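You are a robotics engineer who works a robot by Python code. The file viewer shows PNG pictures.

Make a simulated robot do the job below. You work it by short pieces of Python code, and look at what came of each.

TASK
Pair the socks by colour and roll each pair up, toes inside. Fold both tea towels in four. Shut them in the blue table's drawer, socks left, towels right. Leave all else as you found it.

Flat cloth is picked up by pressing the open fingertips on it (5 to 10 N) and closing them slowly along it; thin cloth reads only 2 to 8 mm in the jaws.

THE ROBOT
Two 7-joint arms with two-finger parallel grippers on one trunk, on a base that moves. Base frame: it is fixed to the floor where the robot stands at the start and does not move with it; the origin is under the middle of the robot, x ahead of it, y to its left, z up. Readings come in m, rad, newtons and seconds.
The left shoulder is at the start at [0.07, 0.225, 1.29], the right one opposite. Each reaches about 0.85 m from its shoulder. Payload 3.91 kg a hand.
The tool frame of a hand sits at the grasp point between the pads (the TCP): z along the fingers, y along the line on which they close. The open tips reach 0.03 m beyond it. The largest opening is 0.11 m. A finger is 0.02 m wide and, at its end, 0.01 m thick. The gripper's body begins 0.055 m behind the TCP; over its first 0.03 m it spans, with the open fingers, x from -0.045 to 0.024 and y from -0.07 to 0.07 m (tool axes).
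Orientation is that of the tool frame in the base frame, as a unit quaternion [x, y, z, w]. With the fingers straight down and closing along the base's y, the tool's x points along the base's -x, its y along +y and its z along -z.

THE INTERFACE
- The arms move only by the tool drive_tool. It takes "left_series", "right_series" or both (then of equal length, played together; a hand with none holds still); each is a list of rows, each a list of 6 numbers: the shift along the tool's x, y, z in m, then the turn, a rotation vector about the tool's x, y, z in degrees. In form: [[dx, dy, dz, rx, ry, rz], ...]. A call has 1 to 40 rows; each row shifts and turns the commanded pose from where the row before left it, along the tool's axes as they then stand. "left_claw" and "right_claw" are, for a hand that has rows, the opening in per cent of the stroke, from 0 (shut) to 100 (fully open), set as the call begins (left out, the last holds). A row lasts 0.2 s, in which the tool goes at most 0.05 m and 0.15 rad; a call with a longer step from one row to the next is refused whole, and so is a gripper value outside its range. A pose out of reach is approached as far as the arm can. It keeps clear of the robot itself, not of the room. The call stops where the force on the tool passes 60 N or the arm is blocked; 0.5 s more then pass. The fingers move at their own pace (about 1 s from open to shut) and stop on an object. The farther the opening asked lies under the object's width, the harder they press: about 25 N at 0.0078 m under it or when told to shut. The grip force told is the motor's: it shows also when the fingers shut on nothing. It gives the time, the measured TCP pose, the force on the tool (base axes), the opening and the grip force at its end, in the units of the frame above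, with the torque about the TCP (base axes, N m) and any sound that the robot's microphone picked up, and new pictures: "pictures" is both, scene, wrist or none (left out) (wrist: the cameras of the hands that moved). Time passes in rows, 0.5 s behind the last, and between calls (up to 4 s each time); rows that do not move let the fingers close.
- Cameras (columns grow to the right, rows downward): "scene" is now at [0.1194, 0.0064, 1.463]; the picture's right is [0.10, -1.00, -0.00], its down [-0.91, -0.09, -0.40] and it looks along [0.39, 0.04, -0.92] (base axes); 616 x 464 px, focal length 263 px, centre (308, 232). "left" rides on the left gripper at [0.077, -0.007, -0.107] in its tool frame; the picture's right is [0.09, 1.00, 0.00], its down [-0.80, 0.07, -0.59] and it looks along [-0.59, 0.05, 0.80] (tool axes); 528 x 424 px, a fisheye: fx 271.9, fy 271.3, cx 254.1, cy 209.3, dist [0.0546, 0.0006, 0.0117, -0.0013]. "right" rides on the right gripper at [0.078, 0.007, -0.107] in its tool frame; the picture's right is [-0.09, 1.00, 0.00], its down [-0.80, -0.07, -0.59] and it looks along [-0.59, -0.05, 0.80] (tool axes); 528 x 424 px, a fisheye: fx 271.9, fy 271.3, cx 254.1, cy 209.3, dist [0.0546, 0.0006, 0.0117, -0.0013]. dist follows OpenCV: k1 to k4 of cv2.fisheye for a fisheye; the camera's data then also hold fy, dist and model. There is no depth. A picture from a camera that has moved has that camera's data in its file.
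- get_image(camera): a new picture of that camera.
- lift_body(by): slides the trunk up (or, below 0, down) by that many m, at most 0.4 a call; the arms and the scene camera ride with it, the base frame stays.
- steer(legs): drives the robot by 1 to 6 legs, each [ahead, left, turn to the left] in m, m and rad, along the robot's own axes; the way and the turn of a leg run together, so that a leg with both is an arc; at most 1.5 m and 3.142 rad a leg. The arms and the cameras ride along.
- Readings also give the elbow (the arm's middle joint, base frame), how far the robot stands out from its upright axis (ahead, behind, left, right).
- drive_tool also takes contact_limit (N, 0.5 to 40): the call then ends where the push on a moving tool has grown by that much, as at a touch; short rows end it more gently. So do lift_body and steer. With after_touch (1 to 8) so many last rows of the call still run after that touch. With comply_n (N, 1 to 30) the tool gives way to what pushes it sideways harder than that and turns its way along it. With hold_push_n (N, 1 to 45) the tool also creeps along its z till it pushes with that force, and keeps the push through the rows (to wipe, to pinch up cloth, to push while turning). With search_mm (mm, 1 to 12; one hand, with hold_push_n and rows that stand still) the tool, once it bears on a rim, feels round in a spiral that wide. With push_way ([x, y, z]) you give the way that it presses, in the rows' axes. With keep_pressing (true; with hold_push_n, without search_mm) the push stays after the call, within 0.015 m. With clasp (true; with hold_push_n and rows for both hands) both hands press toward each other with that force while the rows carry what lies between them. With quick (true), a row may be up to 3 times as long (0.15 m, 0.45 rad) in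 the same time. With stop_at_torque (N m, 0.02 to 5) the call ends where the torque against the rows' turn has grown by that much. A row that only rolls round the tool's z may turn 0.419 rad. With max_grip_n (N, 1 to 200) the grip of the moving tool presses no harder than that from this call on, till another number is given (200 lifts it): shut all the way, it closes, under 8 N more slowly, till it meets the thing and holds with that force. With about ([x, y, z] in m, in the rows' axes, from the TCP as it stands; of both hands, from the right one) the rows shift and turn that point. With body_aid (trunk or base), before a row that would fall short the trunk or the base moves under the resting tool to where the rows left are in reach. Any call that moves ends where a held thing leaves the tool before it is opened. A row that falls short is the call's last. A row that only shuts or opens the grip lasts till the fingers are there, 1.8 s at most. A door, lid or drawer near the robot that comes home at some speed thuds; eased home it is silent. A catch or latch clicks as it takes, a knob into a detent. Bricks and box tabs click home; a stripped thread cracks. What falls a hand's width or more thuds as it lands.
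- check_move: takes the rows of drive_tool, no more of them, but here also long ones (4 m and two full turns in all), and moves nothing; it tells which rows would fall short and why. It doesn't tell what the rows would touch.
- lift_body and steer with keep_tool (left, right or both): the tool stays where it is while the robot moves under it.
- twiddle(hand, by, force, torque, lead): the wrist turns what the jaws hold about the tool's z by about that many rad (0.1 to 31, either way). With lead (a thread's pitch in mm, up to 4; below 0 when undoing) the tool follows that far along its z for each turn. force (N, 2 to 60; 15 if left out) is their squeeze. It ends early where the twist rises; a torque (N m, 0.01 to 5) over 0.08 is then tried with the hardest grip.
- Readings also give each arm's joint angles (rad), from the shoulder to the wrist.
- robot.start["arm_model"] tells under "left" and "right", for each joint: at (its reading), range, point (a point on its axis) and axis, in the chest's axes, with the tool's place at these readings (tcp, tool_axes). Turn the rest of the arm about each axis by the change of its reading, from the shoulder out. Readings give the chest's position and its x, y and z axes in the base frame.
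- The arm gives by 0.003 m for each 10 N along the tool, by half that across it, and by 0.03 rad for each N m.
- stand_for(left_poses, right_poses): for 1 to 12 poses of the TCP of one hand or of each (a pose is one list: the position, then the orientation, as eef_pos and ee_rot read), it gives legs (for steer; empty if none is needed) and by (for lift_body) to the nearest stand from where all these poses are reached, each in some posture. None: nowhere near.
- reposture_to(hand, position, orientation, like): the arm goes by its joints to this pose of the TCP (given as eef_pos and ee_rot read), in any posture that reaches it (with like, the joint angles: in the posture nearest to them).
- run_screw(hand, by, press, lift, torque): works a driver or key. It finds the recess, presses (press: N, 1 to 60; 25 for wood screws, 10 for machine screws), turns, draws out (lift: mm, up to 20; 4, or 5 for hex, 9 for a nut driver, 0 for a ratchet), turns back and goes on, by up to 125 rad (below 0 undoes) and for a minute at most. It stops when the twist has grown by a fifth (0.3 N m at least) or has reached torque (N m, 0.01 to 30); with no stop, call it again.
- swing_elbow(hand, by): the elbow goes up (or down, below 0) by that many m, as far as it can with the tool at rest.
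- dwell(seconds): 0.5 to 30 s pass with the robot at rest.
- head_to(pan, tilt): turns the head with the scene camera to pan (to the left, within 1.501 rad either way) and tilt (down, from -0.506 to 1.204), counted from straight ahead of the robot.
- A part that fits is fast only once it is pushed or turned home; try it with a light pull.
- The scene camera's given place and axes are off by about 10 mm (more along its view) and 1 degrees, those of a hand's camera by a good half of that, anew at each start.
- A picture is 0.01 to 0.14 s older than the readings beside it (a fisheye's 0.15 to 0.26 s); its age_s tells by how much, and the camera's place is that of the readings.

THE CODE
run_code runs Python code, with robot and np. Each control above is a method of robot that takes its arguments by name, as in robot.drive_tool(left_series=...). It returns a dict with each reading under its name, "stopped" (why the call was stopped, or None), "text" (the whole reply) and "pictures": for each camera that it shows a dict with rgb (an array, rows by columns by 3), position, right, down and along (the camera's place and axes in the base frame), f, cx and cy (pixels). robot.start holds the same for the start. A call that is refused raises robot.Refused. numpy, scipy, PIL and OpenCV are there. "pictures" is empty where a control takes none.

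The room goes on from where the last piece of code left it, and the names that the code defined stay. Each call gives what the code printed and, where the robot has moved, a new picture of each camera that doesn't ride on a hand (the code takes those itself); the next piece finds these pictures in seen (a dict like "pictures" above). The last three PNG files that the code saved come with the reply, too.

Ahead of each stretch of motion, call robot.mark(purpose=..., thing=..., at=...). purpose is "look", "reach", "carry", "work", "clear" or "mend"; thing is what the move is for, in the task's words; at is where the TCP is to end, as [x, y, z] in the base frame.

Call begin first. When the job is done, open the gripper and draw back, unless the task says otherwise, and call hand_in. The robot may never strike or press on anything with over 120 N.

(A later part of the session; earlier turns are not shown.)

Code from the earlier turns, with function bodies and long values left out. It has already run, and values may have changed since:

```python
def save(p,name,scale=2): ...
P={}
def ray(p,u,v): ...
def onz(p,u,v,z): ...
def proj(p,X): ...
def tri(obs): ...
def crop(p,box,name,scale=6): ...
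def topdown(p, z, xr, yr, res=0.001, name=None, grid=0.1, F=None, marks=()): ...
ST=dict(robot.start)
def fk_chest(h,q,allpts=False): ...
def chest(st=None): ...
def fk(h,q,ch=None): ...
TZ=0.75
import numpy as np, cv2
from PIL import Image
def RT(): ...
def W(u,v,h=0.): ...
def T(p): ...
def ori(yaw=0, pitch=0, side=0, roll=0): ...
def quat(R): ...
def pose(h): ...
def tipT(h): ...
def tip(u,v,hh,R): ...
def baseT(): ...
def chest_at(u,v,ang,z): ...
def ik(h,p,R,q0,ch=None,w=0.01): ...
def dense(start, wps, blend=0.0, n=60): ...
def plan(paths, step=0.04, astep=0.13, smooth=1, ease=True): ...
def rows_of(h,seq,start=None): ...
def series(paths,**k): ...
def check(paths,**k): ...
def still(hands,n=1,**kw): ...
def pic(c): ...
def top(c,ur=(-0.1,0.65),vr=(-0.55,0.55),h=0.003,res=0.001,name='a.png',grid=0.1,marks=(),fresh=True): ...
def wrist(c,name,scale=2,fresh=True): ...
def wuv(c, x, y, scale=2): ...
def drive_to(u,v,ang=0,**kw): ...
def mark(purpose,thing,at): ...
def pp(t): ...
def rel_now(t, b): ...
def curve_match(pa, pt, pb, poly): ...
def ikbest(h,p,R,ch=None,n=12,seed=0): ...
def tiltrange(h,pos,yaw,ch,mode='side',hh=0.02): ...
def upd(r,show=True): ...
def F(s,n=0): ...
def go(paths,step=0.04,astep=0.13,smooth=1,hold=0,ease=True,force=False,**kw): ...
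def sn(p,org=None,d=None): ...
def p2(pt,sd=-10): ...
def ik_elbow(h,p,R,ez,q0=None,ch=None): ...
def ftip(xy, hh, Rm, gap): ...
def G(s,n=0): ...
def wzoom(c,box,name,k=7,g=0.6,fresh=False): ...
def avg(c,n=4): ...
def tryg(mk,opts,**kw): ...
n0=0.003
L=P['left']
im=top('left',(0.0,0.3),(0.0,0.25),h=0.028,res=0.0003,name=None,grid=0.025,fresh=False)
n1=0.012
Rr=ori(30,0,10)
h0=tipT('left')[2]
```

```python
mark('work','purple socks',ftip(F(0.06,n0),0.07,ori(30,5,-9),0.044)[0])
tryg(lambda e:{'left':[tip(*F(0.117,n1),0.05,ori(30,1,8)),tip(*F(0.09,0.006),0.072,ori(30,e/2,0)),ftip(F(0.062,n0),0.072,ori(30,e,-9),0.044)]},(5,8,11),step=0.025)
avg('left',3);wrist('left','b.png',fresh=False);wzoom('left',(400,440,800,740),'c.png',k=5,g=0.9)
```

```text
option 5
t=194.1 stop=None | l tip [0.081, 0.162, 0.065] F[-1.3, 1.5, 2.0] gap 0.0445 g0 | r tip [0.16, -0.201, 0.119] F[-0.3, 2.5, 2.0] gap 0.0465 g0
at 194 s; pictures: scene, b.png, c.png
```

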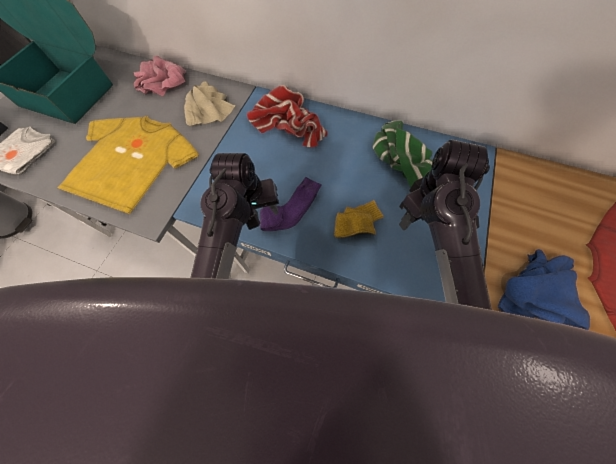

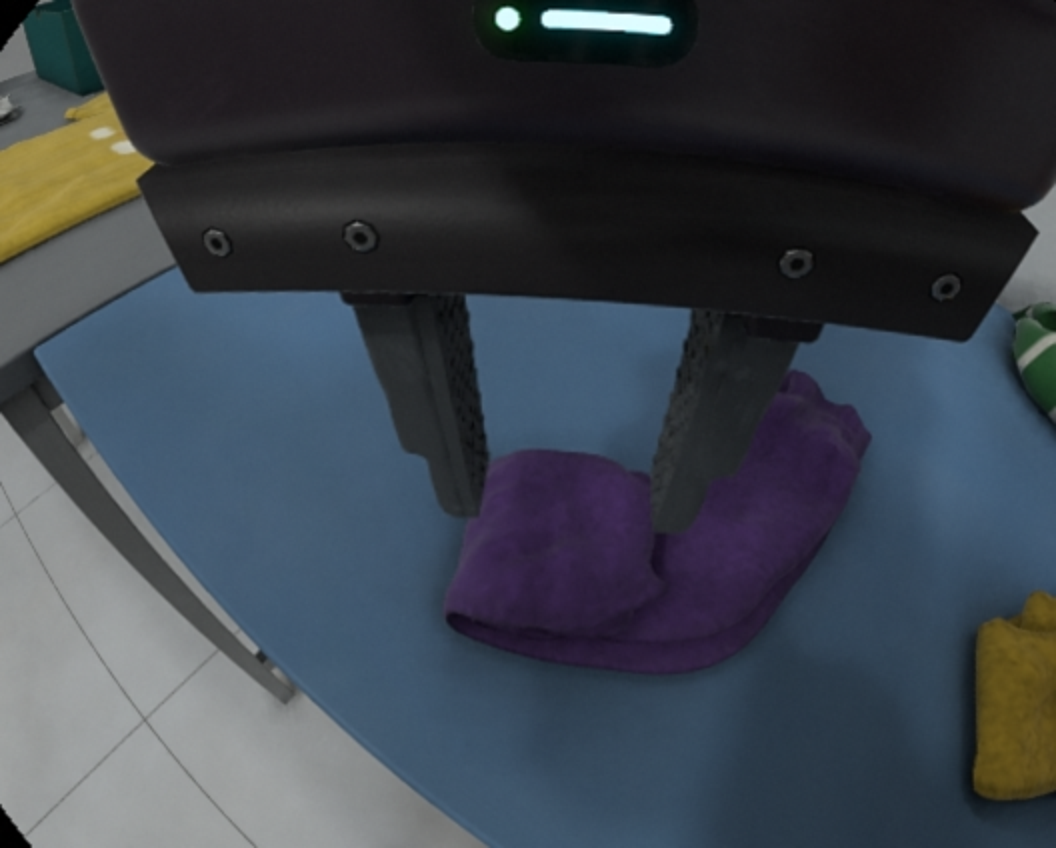

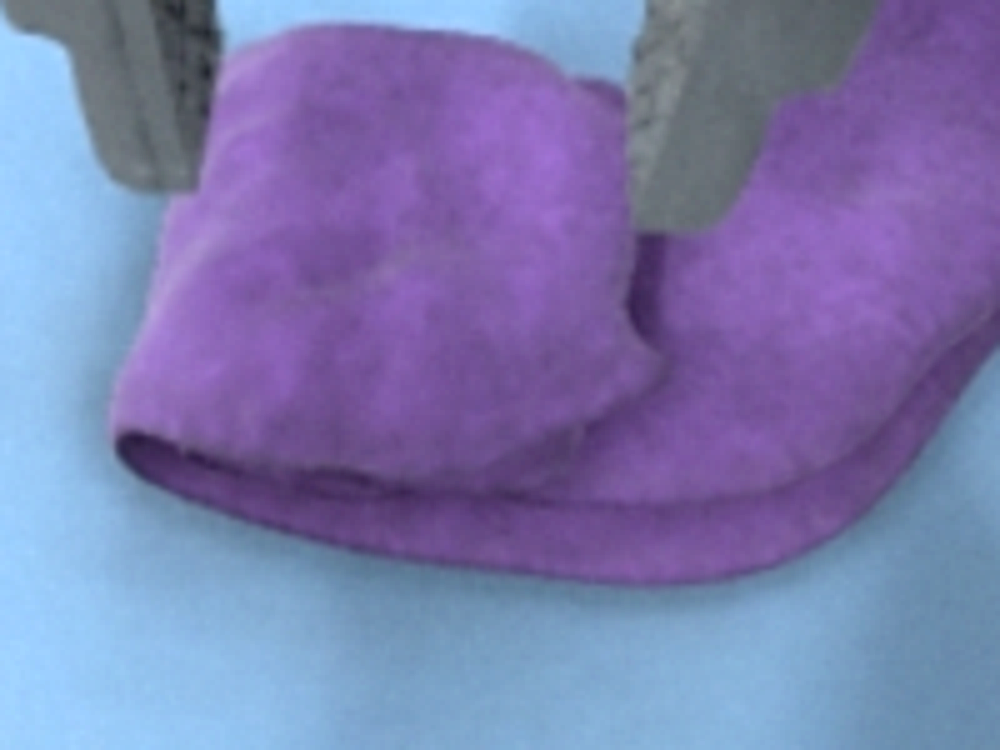

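```python
L=P['left']
for nm,a,h in [('fold near',(446,608),0.02),('fold mid',(465,535),0.022),('fold far',(490,465),0.025),('notch',(652,550),0.032),('near prong',(665,588),0.03),('heel',(725,660),0.012),('near edge',(560,660),0.012),('far edge',(580,452),0.038)]:
    X=T(onz(L,*wuv('left',*a),TZ+h)); print(nm,X,sn(X))
```

```text
fold near [0.0494 0.1724 0.02  ] [ 0.0159 -0.0204]
fold mid [0.0746 0.1846 0.022 ] [0.0169 0.0075]
fold far [0.1031 0.1959 0.025 ] [0.0204 0.038 ]
notch [0.107 0.127 0.032] [0.083 0.009]
near prong [0.0979 0.1159 0.03  ] [ 0.0885 -0.0041]
heel [0.0965 0.0809 0.012 ] [ 0.1189 -0.0218]
near edge [0.0612 0.1318 0.012 ] [ 0.0572 -0.0291]
far edge [0.1221 0.1691 0.038 ] [0.0529 0.0422]
at 194 s; pictures: none, as the robot has not moved
```

```python
n0=0.006; g=0.044; sp=0.055
mark('work','purple socks',ftip(F(sp,n0),0.021,ori(29,5,-10),g)[0])
_,e=tryg(lambda e:{'left':[ftip(F(sp,n0),0.0215,ori(29,e,-10),g)]},(3,5,7,9,12),step=0.018)
go({'left':[ftip(F(sp,n0),0.018,ori(29,e,1),0.028)]},left_claw=25,step=0.008)
go({'left':[ftip(F(sp,n0),0.017,ori(29,e,10),0.011)]},left_claw=0,max_grip_n=12,step=0.008,hold=4)
wzoom('left',(400,380,800,680),'a.png',k=5,g=0.9,fresh=True)
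if ST['left_finger_gap']>0.004:
    tryg(lambda t:{'left':[tip(*F(0.062,n0),0.064,ori(29,2,24)),tip(*F(0.078,n0),0.062,ori(29,0,t-2)),tip(*F(0.092,n0),0.034,ori(29,0,t))]},(41,38,35),step=0.018)
avg('left',3);wrist('left','b.png',fresh=False);wzoom('left',(400,380,800,680),'c.png',k=5,g=0.9)
```

```text
option 3
t=195.4 stop=None | l tip [0.081, 0.169, 0.017] F[-0.5, 0.4, 0.3] gap 0.0445 g0 | r tip [0.16, -0.201, 0.119] F[-0.4, 2.6, 2.0] gap 0.0465 g0
t=197.0 stop=None | l tip [0.085, 0.163, 0.02] F[0.6, 1.0, 3.6] gap 0.0276 g0 | r tip [0.16, -0.201, 0.119] F[0.1, 2.3, 1.0] gap 0.0465 g0
t=198.7 stop=None | l tip [0.089, 0.155, 0.02] F[1.7, -0.8, 6.6] gap 0.0078 g12 | r tip [0.16, -0.202, 0.119] F[-0.2, 2.1, 0.9] gap 0.0465 g0
    {'left_mean force': [1.03, 0.03, 6.77], 'right_mean force': [-0.84, 1.91, 0.75]}
option 38
t=202.8 stop=None | l tip [0.108, 0.117, 0.03] F[1.1, 1.9, -1.0] gap 0.0075 g11 | r tip [0.16, -0.202, 0.119] F[-1.6, -0.3, 2.1] gap 0.0465 g0
at 203 s; pictures: scene, a.png, b.png, c.png
```

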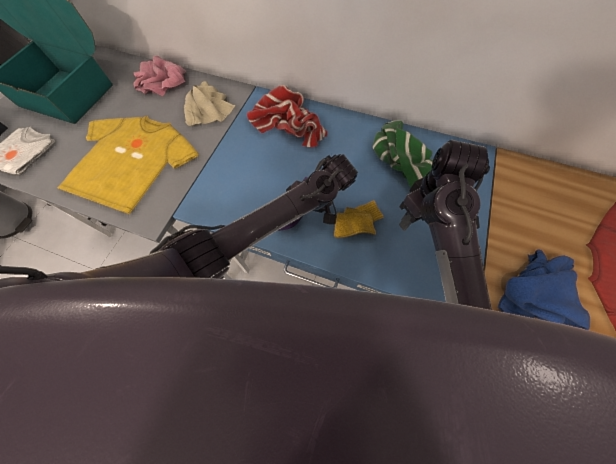

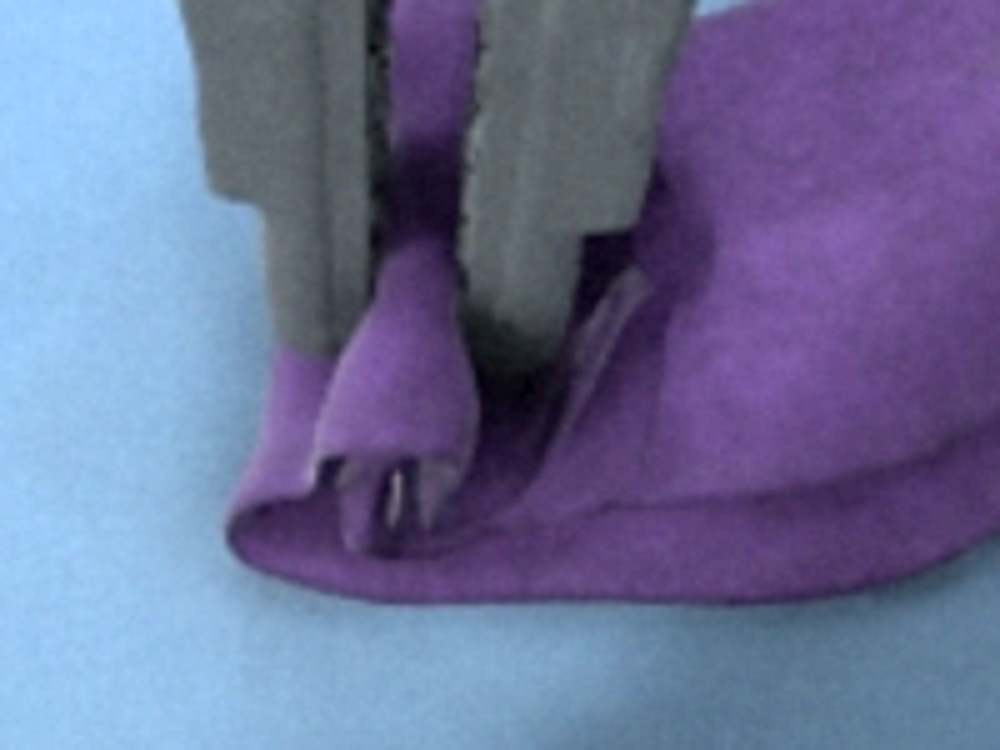

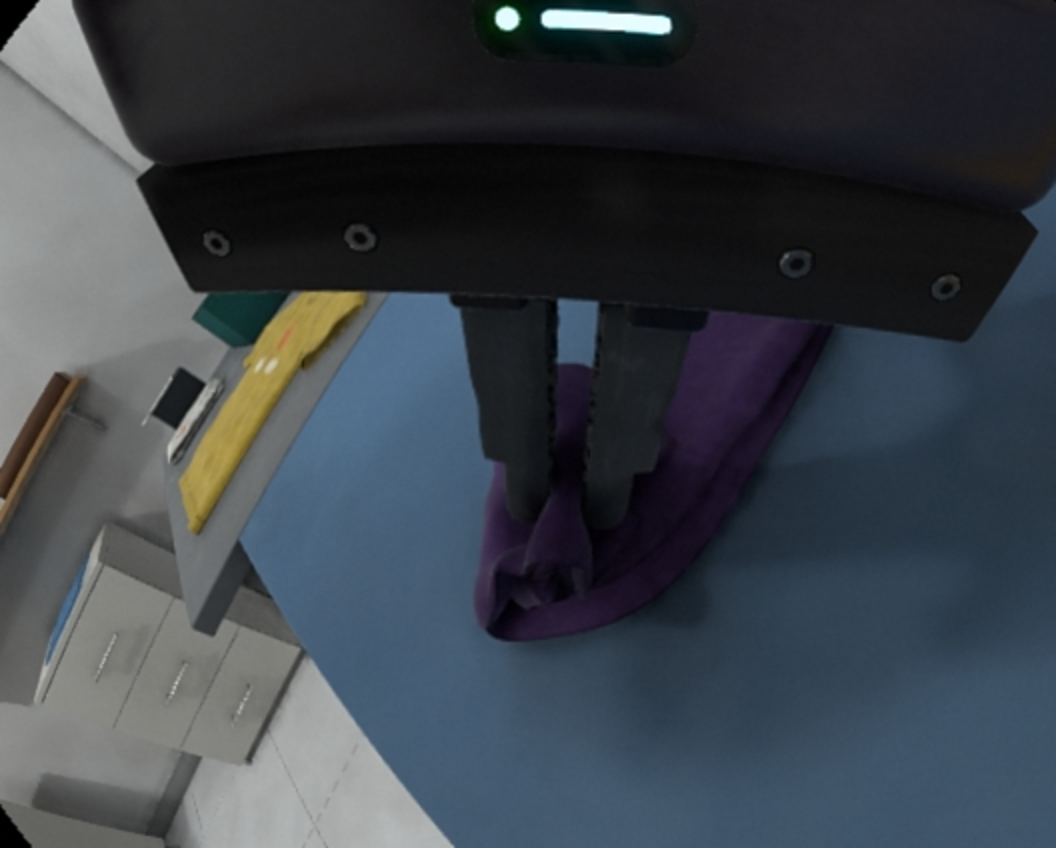

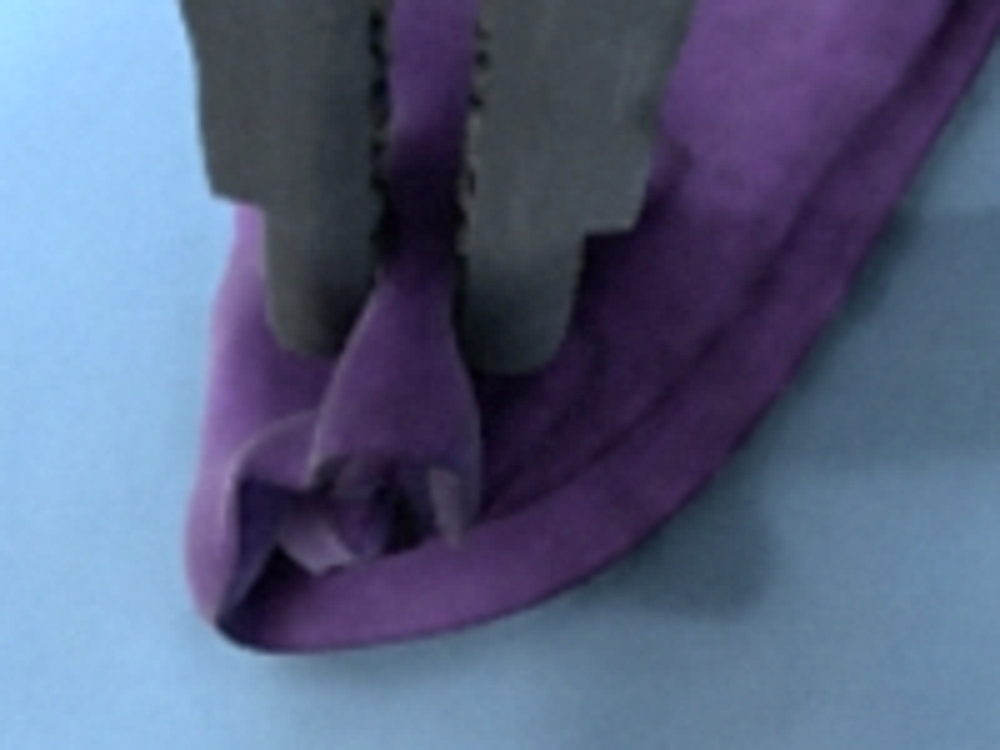

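```python
mark('work','purple socks',tip(*F(0.095,n0),0.09,ori(38,5,0))[0])
still(['left'],1,left_claw=23,max_grip_n=200)
tryg(lambda e:{'left':[tip(*F(0.108,n0),0.048,ori(29,0,35)),tip(*F(0.124,n0),0.068,ori(31,0,25)),tip(*F(0.095,n0),0.09,ori(36,e,0))]},(5,8,11),step=0.02)
avg('left',3);wrist('left','b.png',fresh=False);wzoom('left',(400,440,800,740),'c.png',k=5,g=0.9)
```

```text
t=203.6 stop=None | l tip [0.108, 0.118, 0.031] F[1.0, 1.9, -0.7] gap 0.0255 g0 | r tip [0.16, -0.202, 0.119] F[-1.6, -0.3, 2.2] gap 0.0465 g0
    {'left_mean force': [0.36, 2.09, -0.72], 'right_mean force': [-1.38, -0.89, 2.16]}
option 5
t=205.7 stop=None | l tip [0.111, 0.115, 0.089] F[-0.1, 1.9, -0.9] gap 0.0255 g0 | r tip [0.16, -0.201, 0.119] F[-0.6, -0.3, 1.3] gap 0.0465 g0
at 206 s; pictures: scene, b.png, c.png
```

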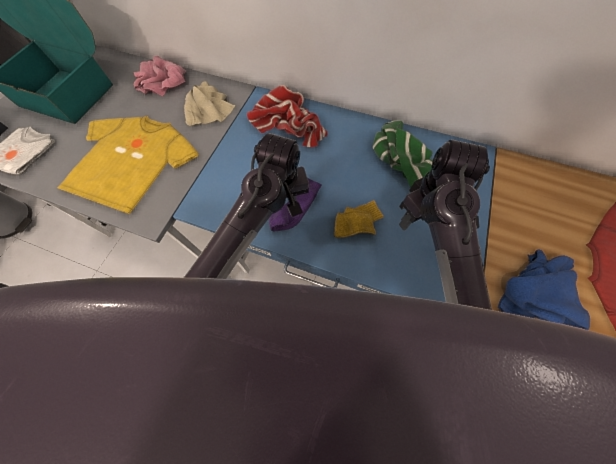

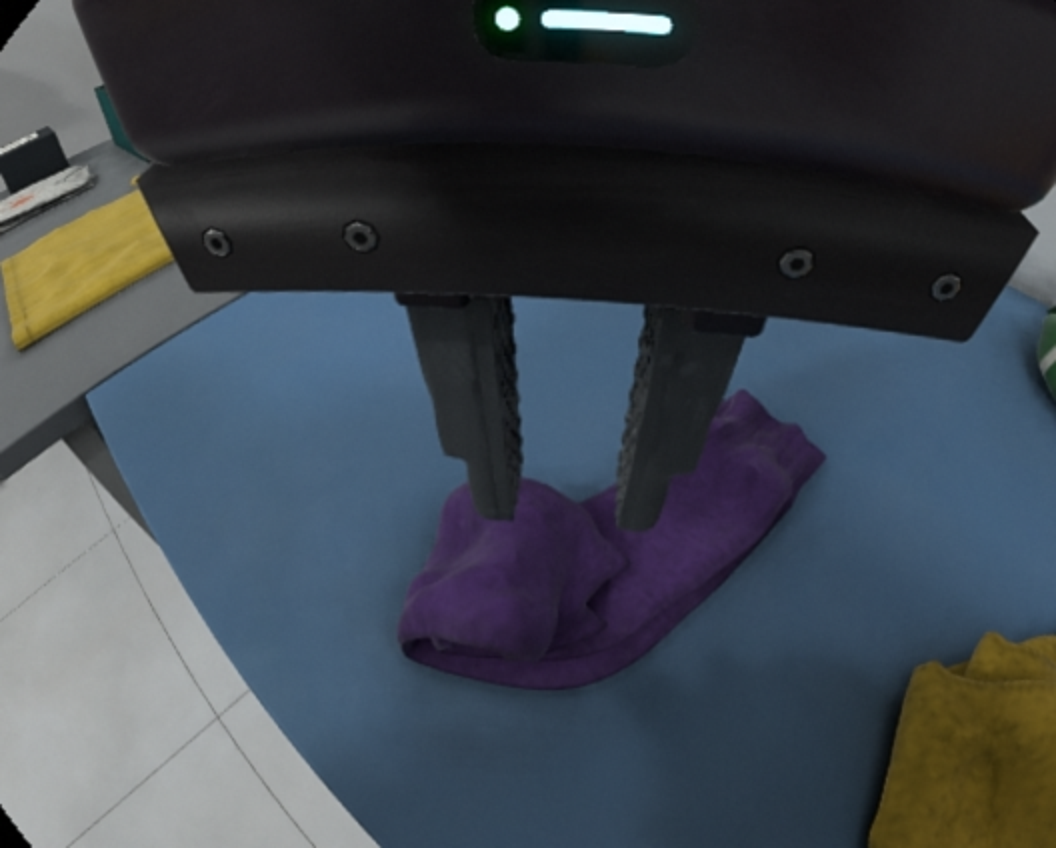

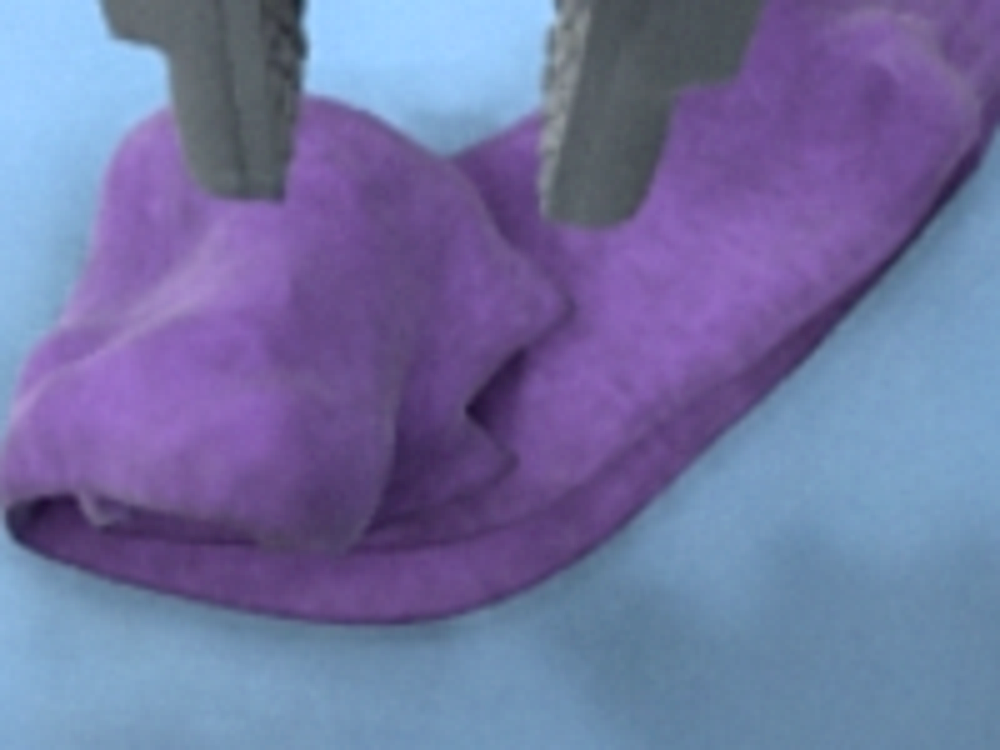

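```python
L=P['left']
for nm,a,h in [('fold near',(400,640),0.02),('fold far',(445,505),0.025),('hump near',(535,657),0.04),('hump front',(558,600),0.042),('notch',(587,604),0.03),('near prong',(606,626),0.028),('far prong',(627,562),0.03),('heel',(600,680),0.012),('heel2',(680,620),0.012)]:
    X=T(onz(L,*wuv('left',*a),TZ+h)); print(nm,X,sn(X))
```

```text
fold near [0.0585 0.1415 0.02  ] [ 0.0474 -0.0269]
fold far [0.1112 0.1712 0.025 ] [0.046  0.0336]
hump near [0.0841 0.0952 0.04  ] [ 0.1003 -0.0261]
hump front [0.1044 0.1026 0.042 ] [ 0.1034 -0.0047]
notch [0.1143 0.0965 0.03  ] [0.1134 0.0012]
near prong [0.1127 0.086  0.028 ] [ 0.1219 -0.0052]
far prong [0.1381 0.0956 0.03  ] [0.1253 0.0218]
heel [0.0995 0.0765 0.012 ] [ 0.1241 -0.0213]
heel2 [0.1395 0.0666 0.012 ] [0.1516 0.0094]
at 206 s; pictures: none, as the robot has not moved
```

```python
n0=0.005
mark('work','purple socks',ftip(F(0.123,n0),0.023,ori(29,2,8),0.062)[0])
_,e=tryg(lambda e:{'left':[ftip(F(0.123,n0),0.06,ori(29,e,8),0.062),ftip(F(0.123,n0),0.0225,ori(29,e,8),0.062)]},(2,5,7),step=0.015,left_claw=56)
wzoom('left',(350,340,800,680),'a.png',k=4,g=0.9,fresh=True)
go({'left':[ftip(F(0.112,n0),0.0225,ori(29,e,8),0.036)]},left_claw=33,step=0.008)
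wzoom('left',(350,340,800,680),'b.png',k=4,g=0.9,fresh=True)
go({'left':[ftip(F(0.102,n0),0.024,ori(29,e,10),0.016)]},left_claw=15,step=0.008)
wzoom('left',(350,340,800,680),'c.png',k=4,g=0.9,fresh=True)
```

```text
option 2
t=207.2 stop=None | l tip [0.106, 0.116, 0.027] F[-0.6, 2.1, -1.0] gap 0.0616 g0 | r tip [0.16, -0.201, 0.119] F[-0.7, 0.6, 0.3] gap 0.0465 g0
t=208.0 stop=None | l tip [0.109, 0.116, 0.025] F[-0.7, 2.7, -0.9] gap 0.0367 g0 | r tip [0.16, -0.201, 0.119] F[-0.7, 0.5, 0.2] gap 0.0465 g0
t=208.9 stop=None | l tip [0.108, 0.115, 0.026] F[0.2, 3.3, -0.9] gap 0.0166 g0 | r tip [0.16, -0.201, 0.119] F[-0.6, 0.7, 0.2] gap 0.0465 g0
at 209 s; pictures: scene, a.png, b.png, c.png
```

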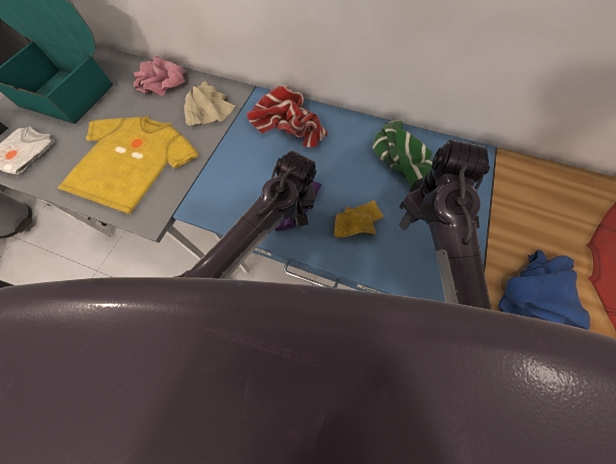

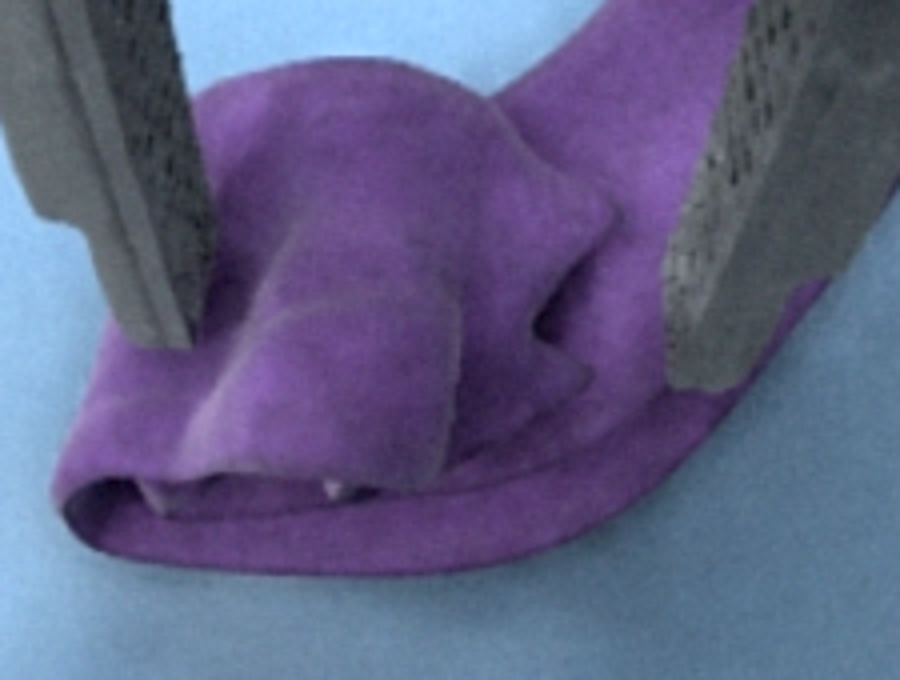

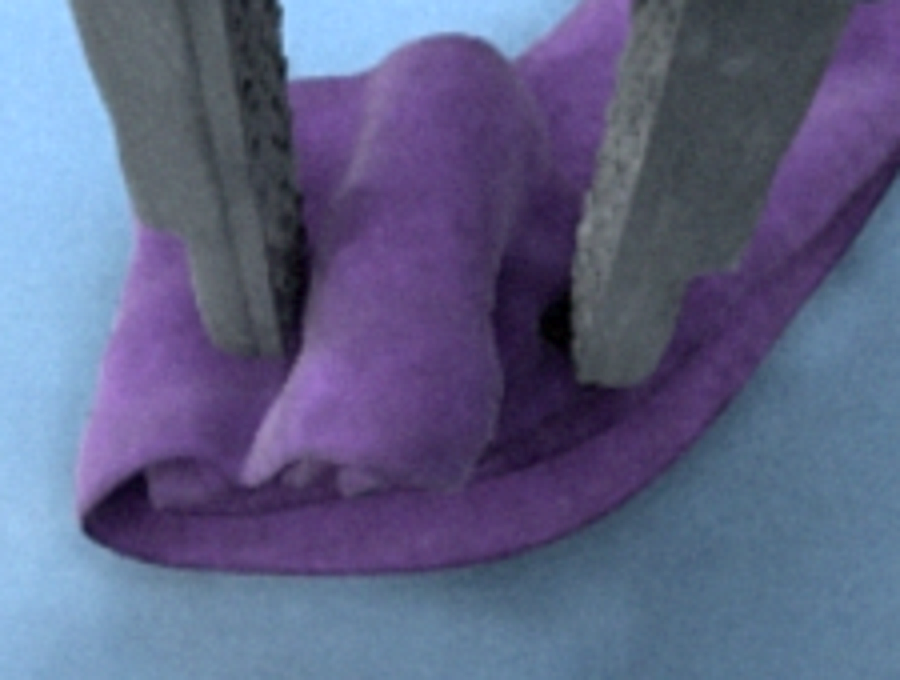

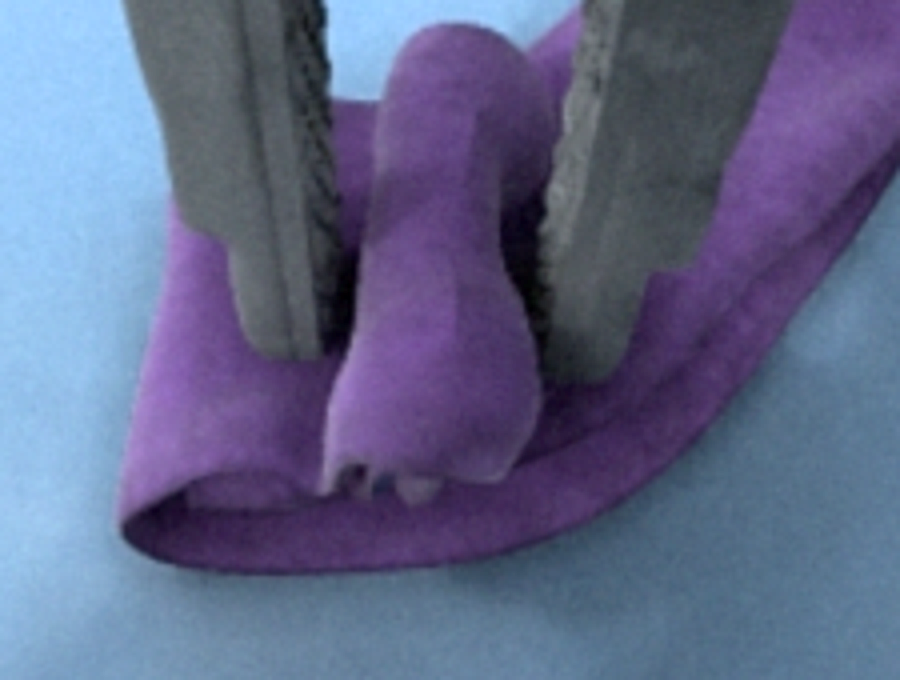

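```python
go({'left':[ftip(F(0.092,n0),0.023,ori(29,e,10),0.007)]},left_claw=0,max_grip_n=12,step=0.008,hold=3)
wzoom('left',(350,340,800,680),'a.png',k=4,g=0.9,fresh=True)
mark('work','purple socks',tip(*F(0.092,n0),0.032,ori(29,0,38))[0])
tryg(lambda t:{'left':[tip(*F(0.078,n0),0.045,ori(29,2,22)),tip(*F(0.066,n0),0.04,ori(29,0,t-2)),tip(*F(0.072,n0),0.029,ori(29,0,t)),tip(*F(0.09,n0),0.029,ori(29,0,t))]},(43,41,38,35),step=0.012,smooth=0)
avg('left',3);wrist('left','b.png',fresh=False);wzoom('left',(400,380,800,680),'c.png',k=5,g=0.9)
```

```text
t=209.8 stop=None | l tip [0.106, 0.12, 0.023] F[0.0, 3.6, 0.3] gap 0.0070 g14 | r tip [0.16, -0.201, 0.119] F[-0.6, 0.6, 0.2] gap 0.0465 g0
    {'left_mean force': [-0.89, 3.47, 0.15], 'right_mean force': [-0.85, 0.28, 0.22]}
option 43
t=212.3 stop=None | l tip [0.106, 0.12, 0.029] F[0.3, 3.0, -1.6] gap 0.0070 g13 | r tip [0.16, -0.202, 0.119] F[-0.7, 0.6, 0.2] gap 0.0465 g0
at 213 s; pictures: scene, a.png, b.png, c.png
```

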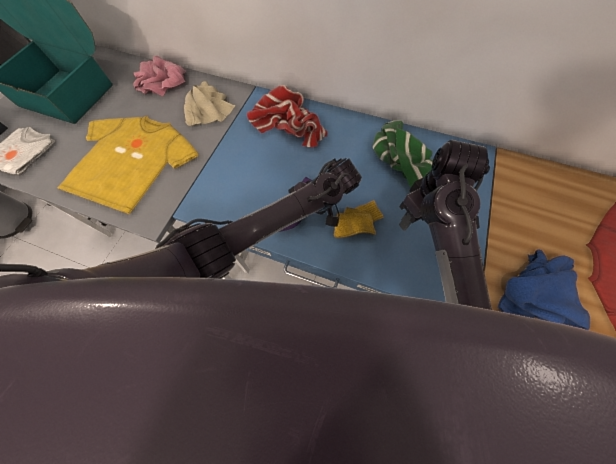

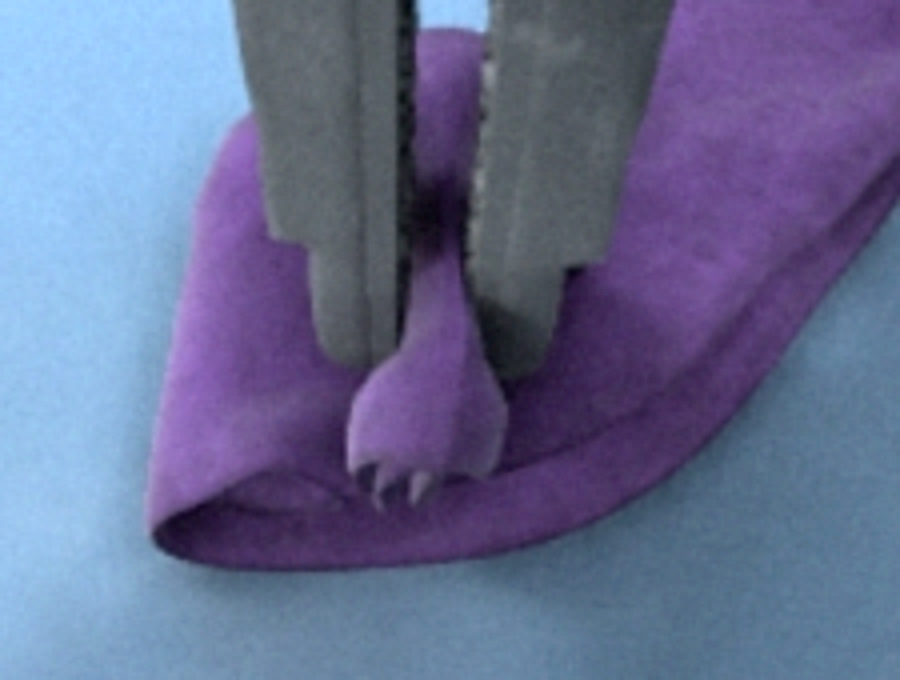

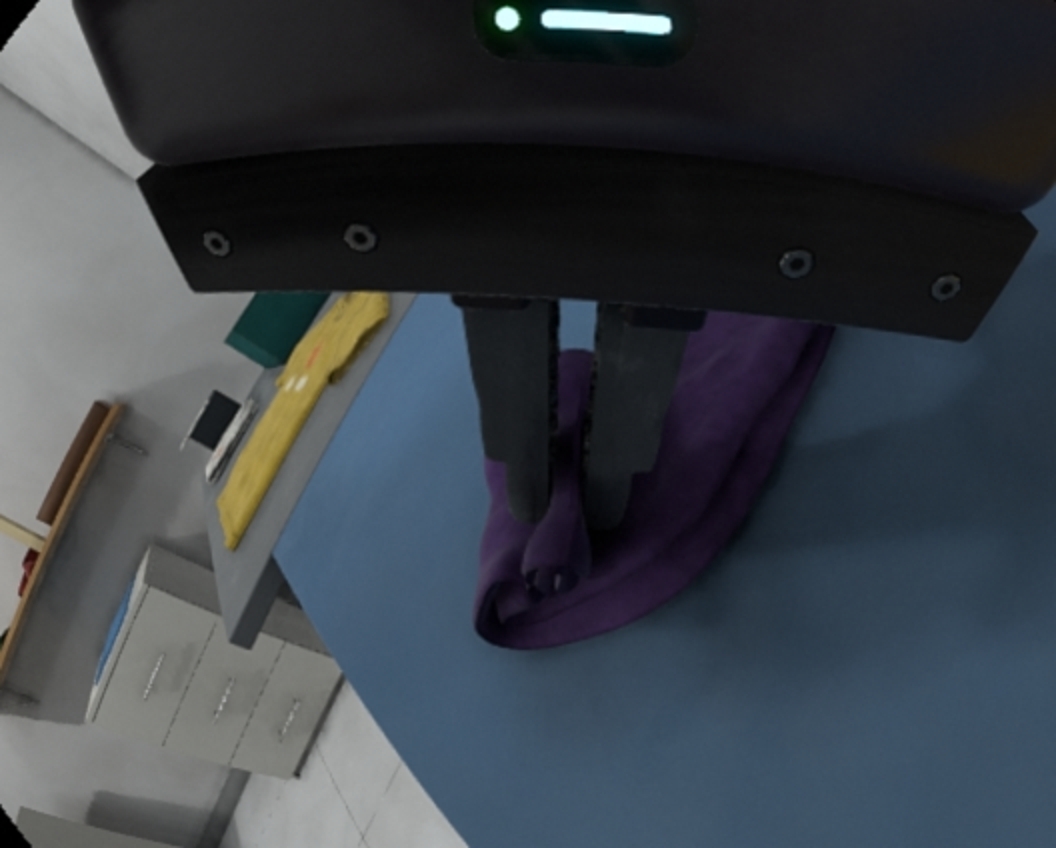

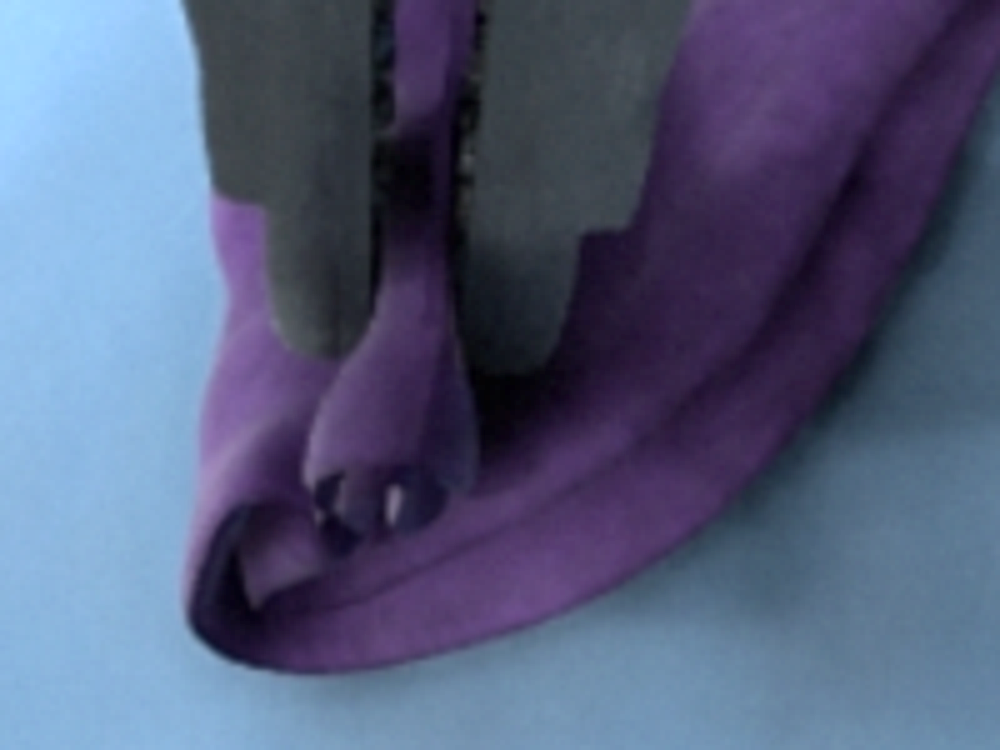

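```python
mark('work','purple socks',tip(*F(0.09,n0),0.085,ori(32,6,0))[0])
go({'left':[tip(*F(0.092,n0),0.037,ori(29,0,43))]},left_claw=19,max_grip_n=200,hold=1)
tryg(lambda e:{'left':[tip(*F(0.094,n0-0.05),0.038,ori(29,0,42)),tip(*F(0.10,n0-0.05),0.07,ori(29,e/2,28)),tip(*F(0.09,n0-0.01),0.088,ori(32,e,3))]},(5,8,11),step=0.018,smooth=0)
avg('left',3);wrist('left','b.png',fresh=False);wzoom('left',(380,420,780,720),'c.png',k=5,g=0.9)
```

```text
t=213.7 stop=None | l tip [0.108, 0.117, 0.037] F[-0.7, 1.3, -1.6] gap 0.0211 g0 | r tip [0.16, -0.202, 0.119] F[-0.6, 0.6, 0.2] gap 0.0465 g0
Traceback (most recent call last):
  File "code84", line 4, in <module>
    tryg(lambda e:{'left':[tip(*F(0.094,n0-0.05),0.038,ori(29,0,42)),tip(*F(0.10,n0-0.05),0.07,ori(29,e/2,28)),tip(*F(0.09,n0-0.01),0.088,ori(32,e,3))]},(5,8,11),step=0.018,smooth=0)
    ~~~~^^^^^^^^^^^^^^^^^^^^^^^^^^^^^^^^^^^^^^^^^^^^^^^^^^^^^^^^^^^^^^^^^^^^^^^^^^^^^^^^^^^^^^^^^^^^^^^^^^^^^^^^^^^^^^^^^^^^^^^^^^^^^^^^^^^^^^^^^^^^^^^^^^^^^^^^^^^^^^^^^^^^^^^^^^^^^^
  File "code67", line 10, in tryg
    raise RuntimeError('not moved: '+r['text'])
RuntimeError: not moved: left hand would fall short: row 2, 3 (row 2: joint 6 at its end (1 is at the shoulder); short by 0.017 m and 0.0 rad; another posture of the arm reaches the last pose; with body_aid the robot looks for a place from which the rows are in reach)
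at 214 s; pictures: scene
```

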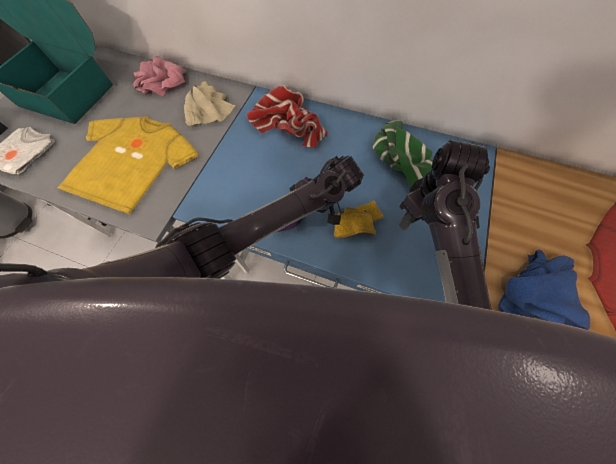

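```python
tryg(lambda o:{'left':[tip(*F(0.094,n0-0.05),0.038,ori(29,o[0],o[1])),tip(*F(0.10,n0-0.05),0.07,ori(29,o[0],26)),tip(*F(0.09,n0-0.01),0.088,ori(32,6,3))]},((4,40),(7,38),(10,36),(12,32)),step=0.018,smooth=0)
avg('left',3);wrist('left','b.png',fresh=False);wzoom('left',(380,420,780,720),'c.png',k=5,g=0.9)
```

```text
option (10, 36)
t=216.1 stop=None | l tip [0.098, 0.114, 0.088] F[-0.9, 0.8, 0.5] gap 0.0211 g0 | r tip [0.16, -0.201, 0.119] F[-0.2, 1.2, 1.5] gap 0.0465 g0
at 216 s; pictures: scene, b.png, c.png
```

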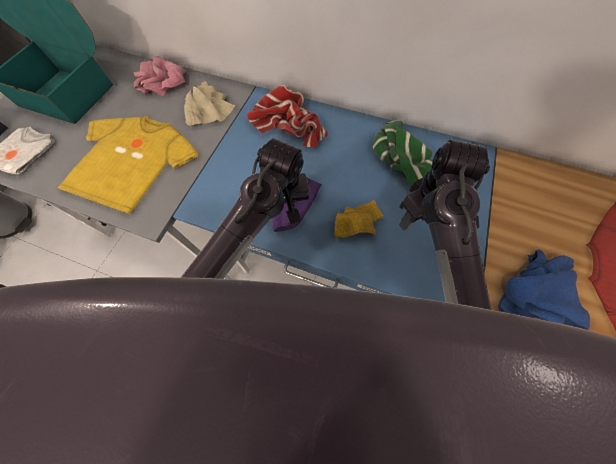

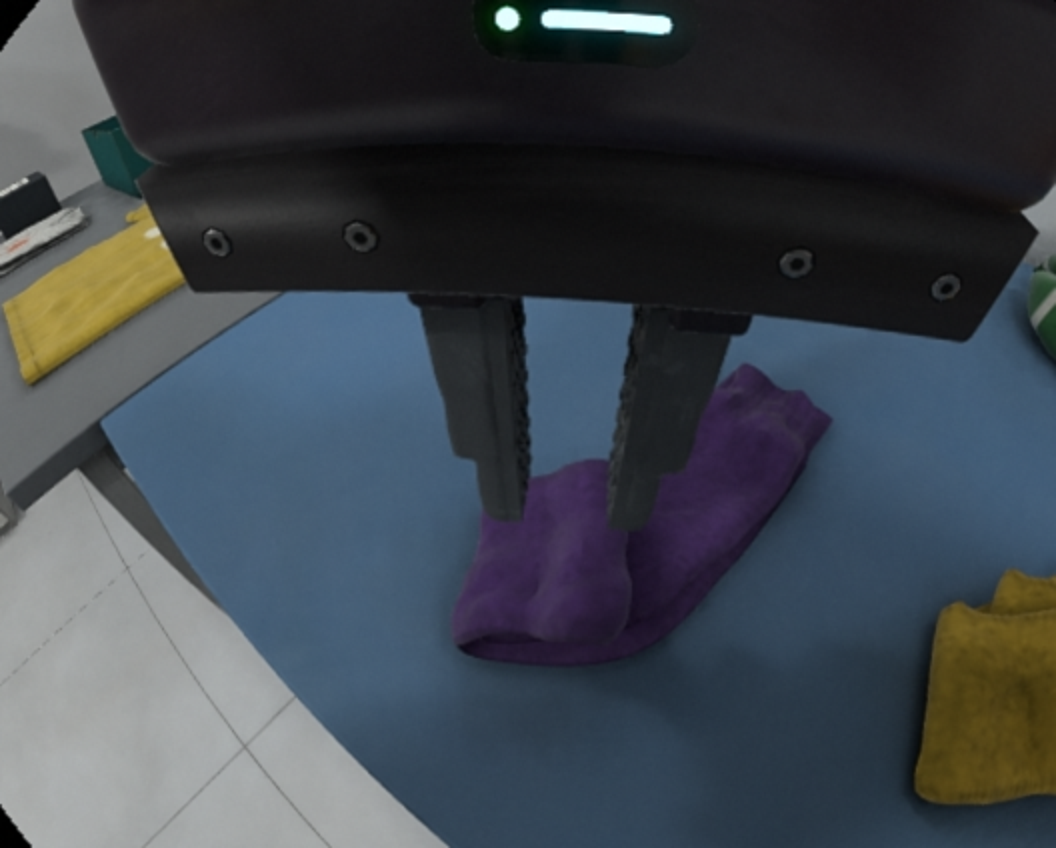

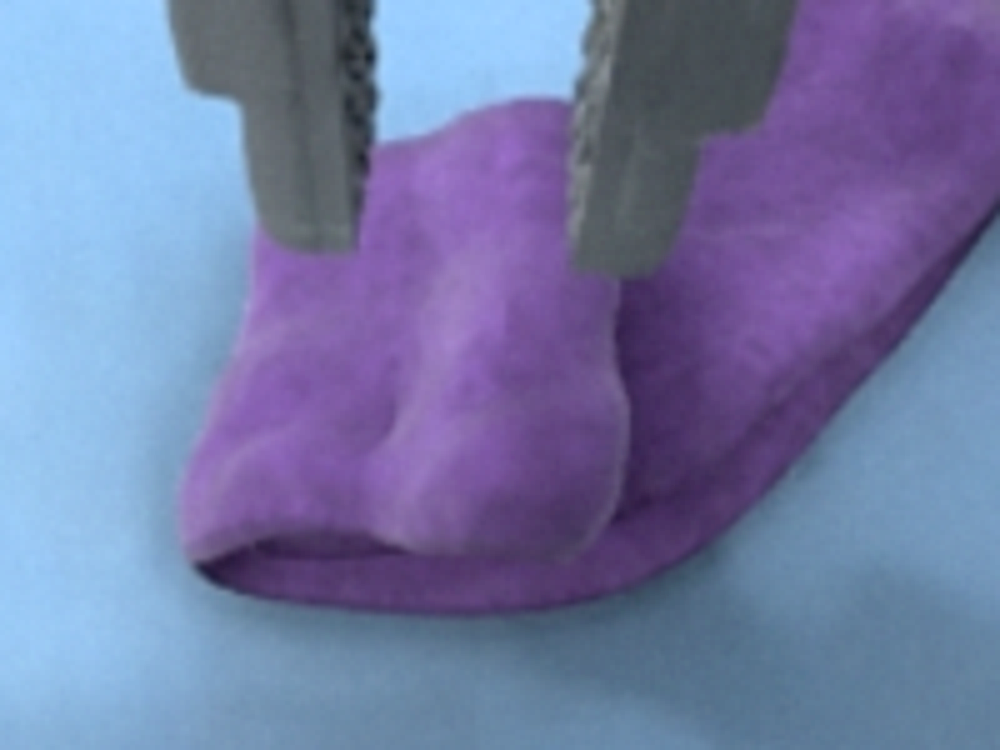

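```python
import inspect
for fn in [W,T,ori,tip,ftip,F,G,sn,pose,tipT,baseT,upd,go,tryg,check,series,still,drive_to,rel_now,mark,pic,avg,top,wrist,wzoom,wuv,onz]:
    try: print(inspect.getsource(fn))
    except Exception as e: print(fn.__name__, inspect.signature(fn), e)
top('scene',(-0.05,0.62),(-0.5,0.5),0.01,name='a.png')
wrist('left','b.png')
```

```text
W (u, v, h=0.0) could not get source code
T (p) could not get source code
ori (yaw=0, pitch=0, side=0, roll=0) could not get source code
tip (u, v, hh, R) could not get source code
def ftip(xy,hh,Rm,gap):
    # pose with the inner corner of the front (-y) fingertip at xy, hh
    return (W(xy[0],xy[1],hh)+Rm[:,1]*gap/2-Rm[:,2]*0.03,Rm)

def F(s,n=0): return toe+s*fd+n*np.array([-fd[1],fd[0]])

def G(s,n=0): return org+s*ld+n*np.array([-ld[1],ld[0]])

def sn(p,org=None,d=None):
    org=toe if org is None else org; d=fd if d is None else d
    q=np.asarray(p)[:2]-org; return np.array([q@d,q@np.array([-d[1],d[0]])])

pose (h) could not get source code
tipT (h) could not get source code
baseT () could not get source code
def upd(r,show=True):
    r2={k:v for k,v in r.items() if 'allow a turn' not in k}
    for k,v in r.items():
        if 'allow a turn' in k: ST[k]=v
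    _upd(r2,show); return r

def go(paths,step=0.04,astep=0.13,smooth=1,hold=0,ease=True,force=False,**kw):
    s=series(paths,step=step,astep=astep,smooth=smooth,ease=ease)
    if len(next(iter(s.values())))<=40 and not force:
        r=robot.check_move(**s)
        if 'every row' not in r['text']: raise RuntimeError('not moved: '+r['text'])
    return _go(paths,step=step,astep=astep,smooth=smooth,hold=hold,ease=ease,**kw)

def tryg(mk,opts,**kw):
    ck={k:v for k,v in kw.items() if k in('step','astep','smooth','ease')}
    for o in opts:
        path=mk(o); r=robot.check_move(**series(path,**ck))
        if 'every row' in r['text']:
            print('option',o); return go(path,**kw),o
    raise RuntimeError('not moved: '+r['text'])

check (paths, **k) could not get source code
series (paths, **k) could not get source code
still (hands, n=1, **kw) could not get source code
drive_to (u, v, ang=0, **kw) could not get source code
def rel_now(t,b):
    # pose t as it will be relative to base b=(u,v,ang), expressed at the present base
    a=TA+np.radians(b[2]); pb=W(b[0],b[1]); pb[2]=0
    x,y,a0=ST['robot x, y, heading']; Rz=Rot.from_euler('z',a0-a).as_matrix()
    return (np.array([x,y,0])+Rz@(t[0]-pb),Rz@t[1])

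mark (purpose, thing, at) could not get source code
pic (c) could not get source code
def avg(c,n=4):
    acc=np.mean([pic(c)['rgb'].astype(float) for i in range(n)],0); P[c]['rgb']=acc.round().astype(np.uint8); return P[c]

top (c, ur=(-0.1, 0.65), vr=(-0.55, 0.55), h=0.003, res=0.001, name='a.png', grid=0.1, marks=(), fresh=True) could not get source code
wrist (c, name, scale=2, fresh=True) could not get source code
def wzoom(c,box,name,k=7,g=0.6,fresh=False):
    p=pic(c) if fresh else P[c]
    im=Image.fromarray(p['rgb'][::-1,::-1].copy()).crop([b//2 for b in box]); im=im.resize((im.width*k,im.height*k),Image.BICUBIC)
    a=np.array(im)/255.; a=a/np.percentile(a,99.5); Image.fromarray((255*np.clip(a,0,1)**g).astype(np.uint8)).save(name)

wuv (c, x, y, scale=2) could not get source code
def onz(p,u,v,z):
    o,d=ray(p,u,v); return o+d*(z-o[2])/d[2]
at 216 s; pictures: a.png, b.png
```

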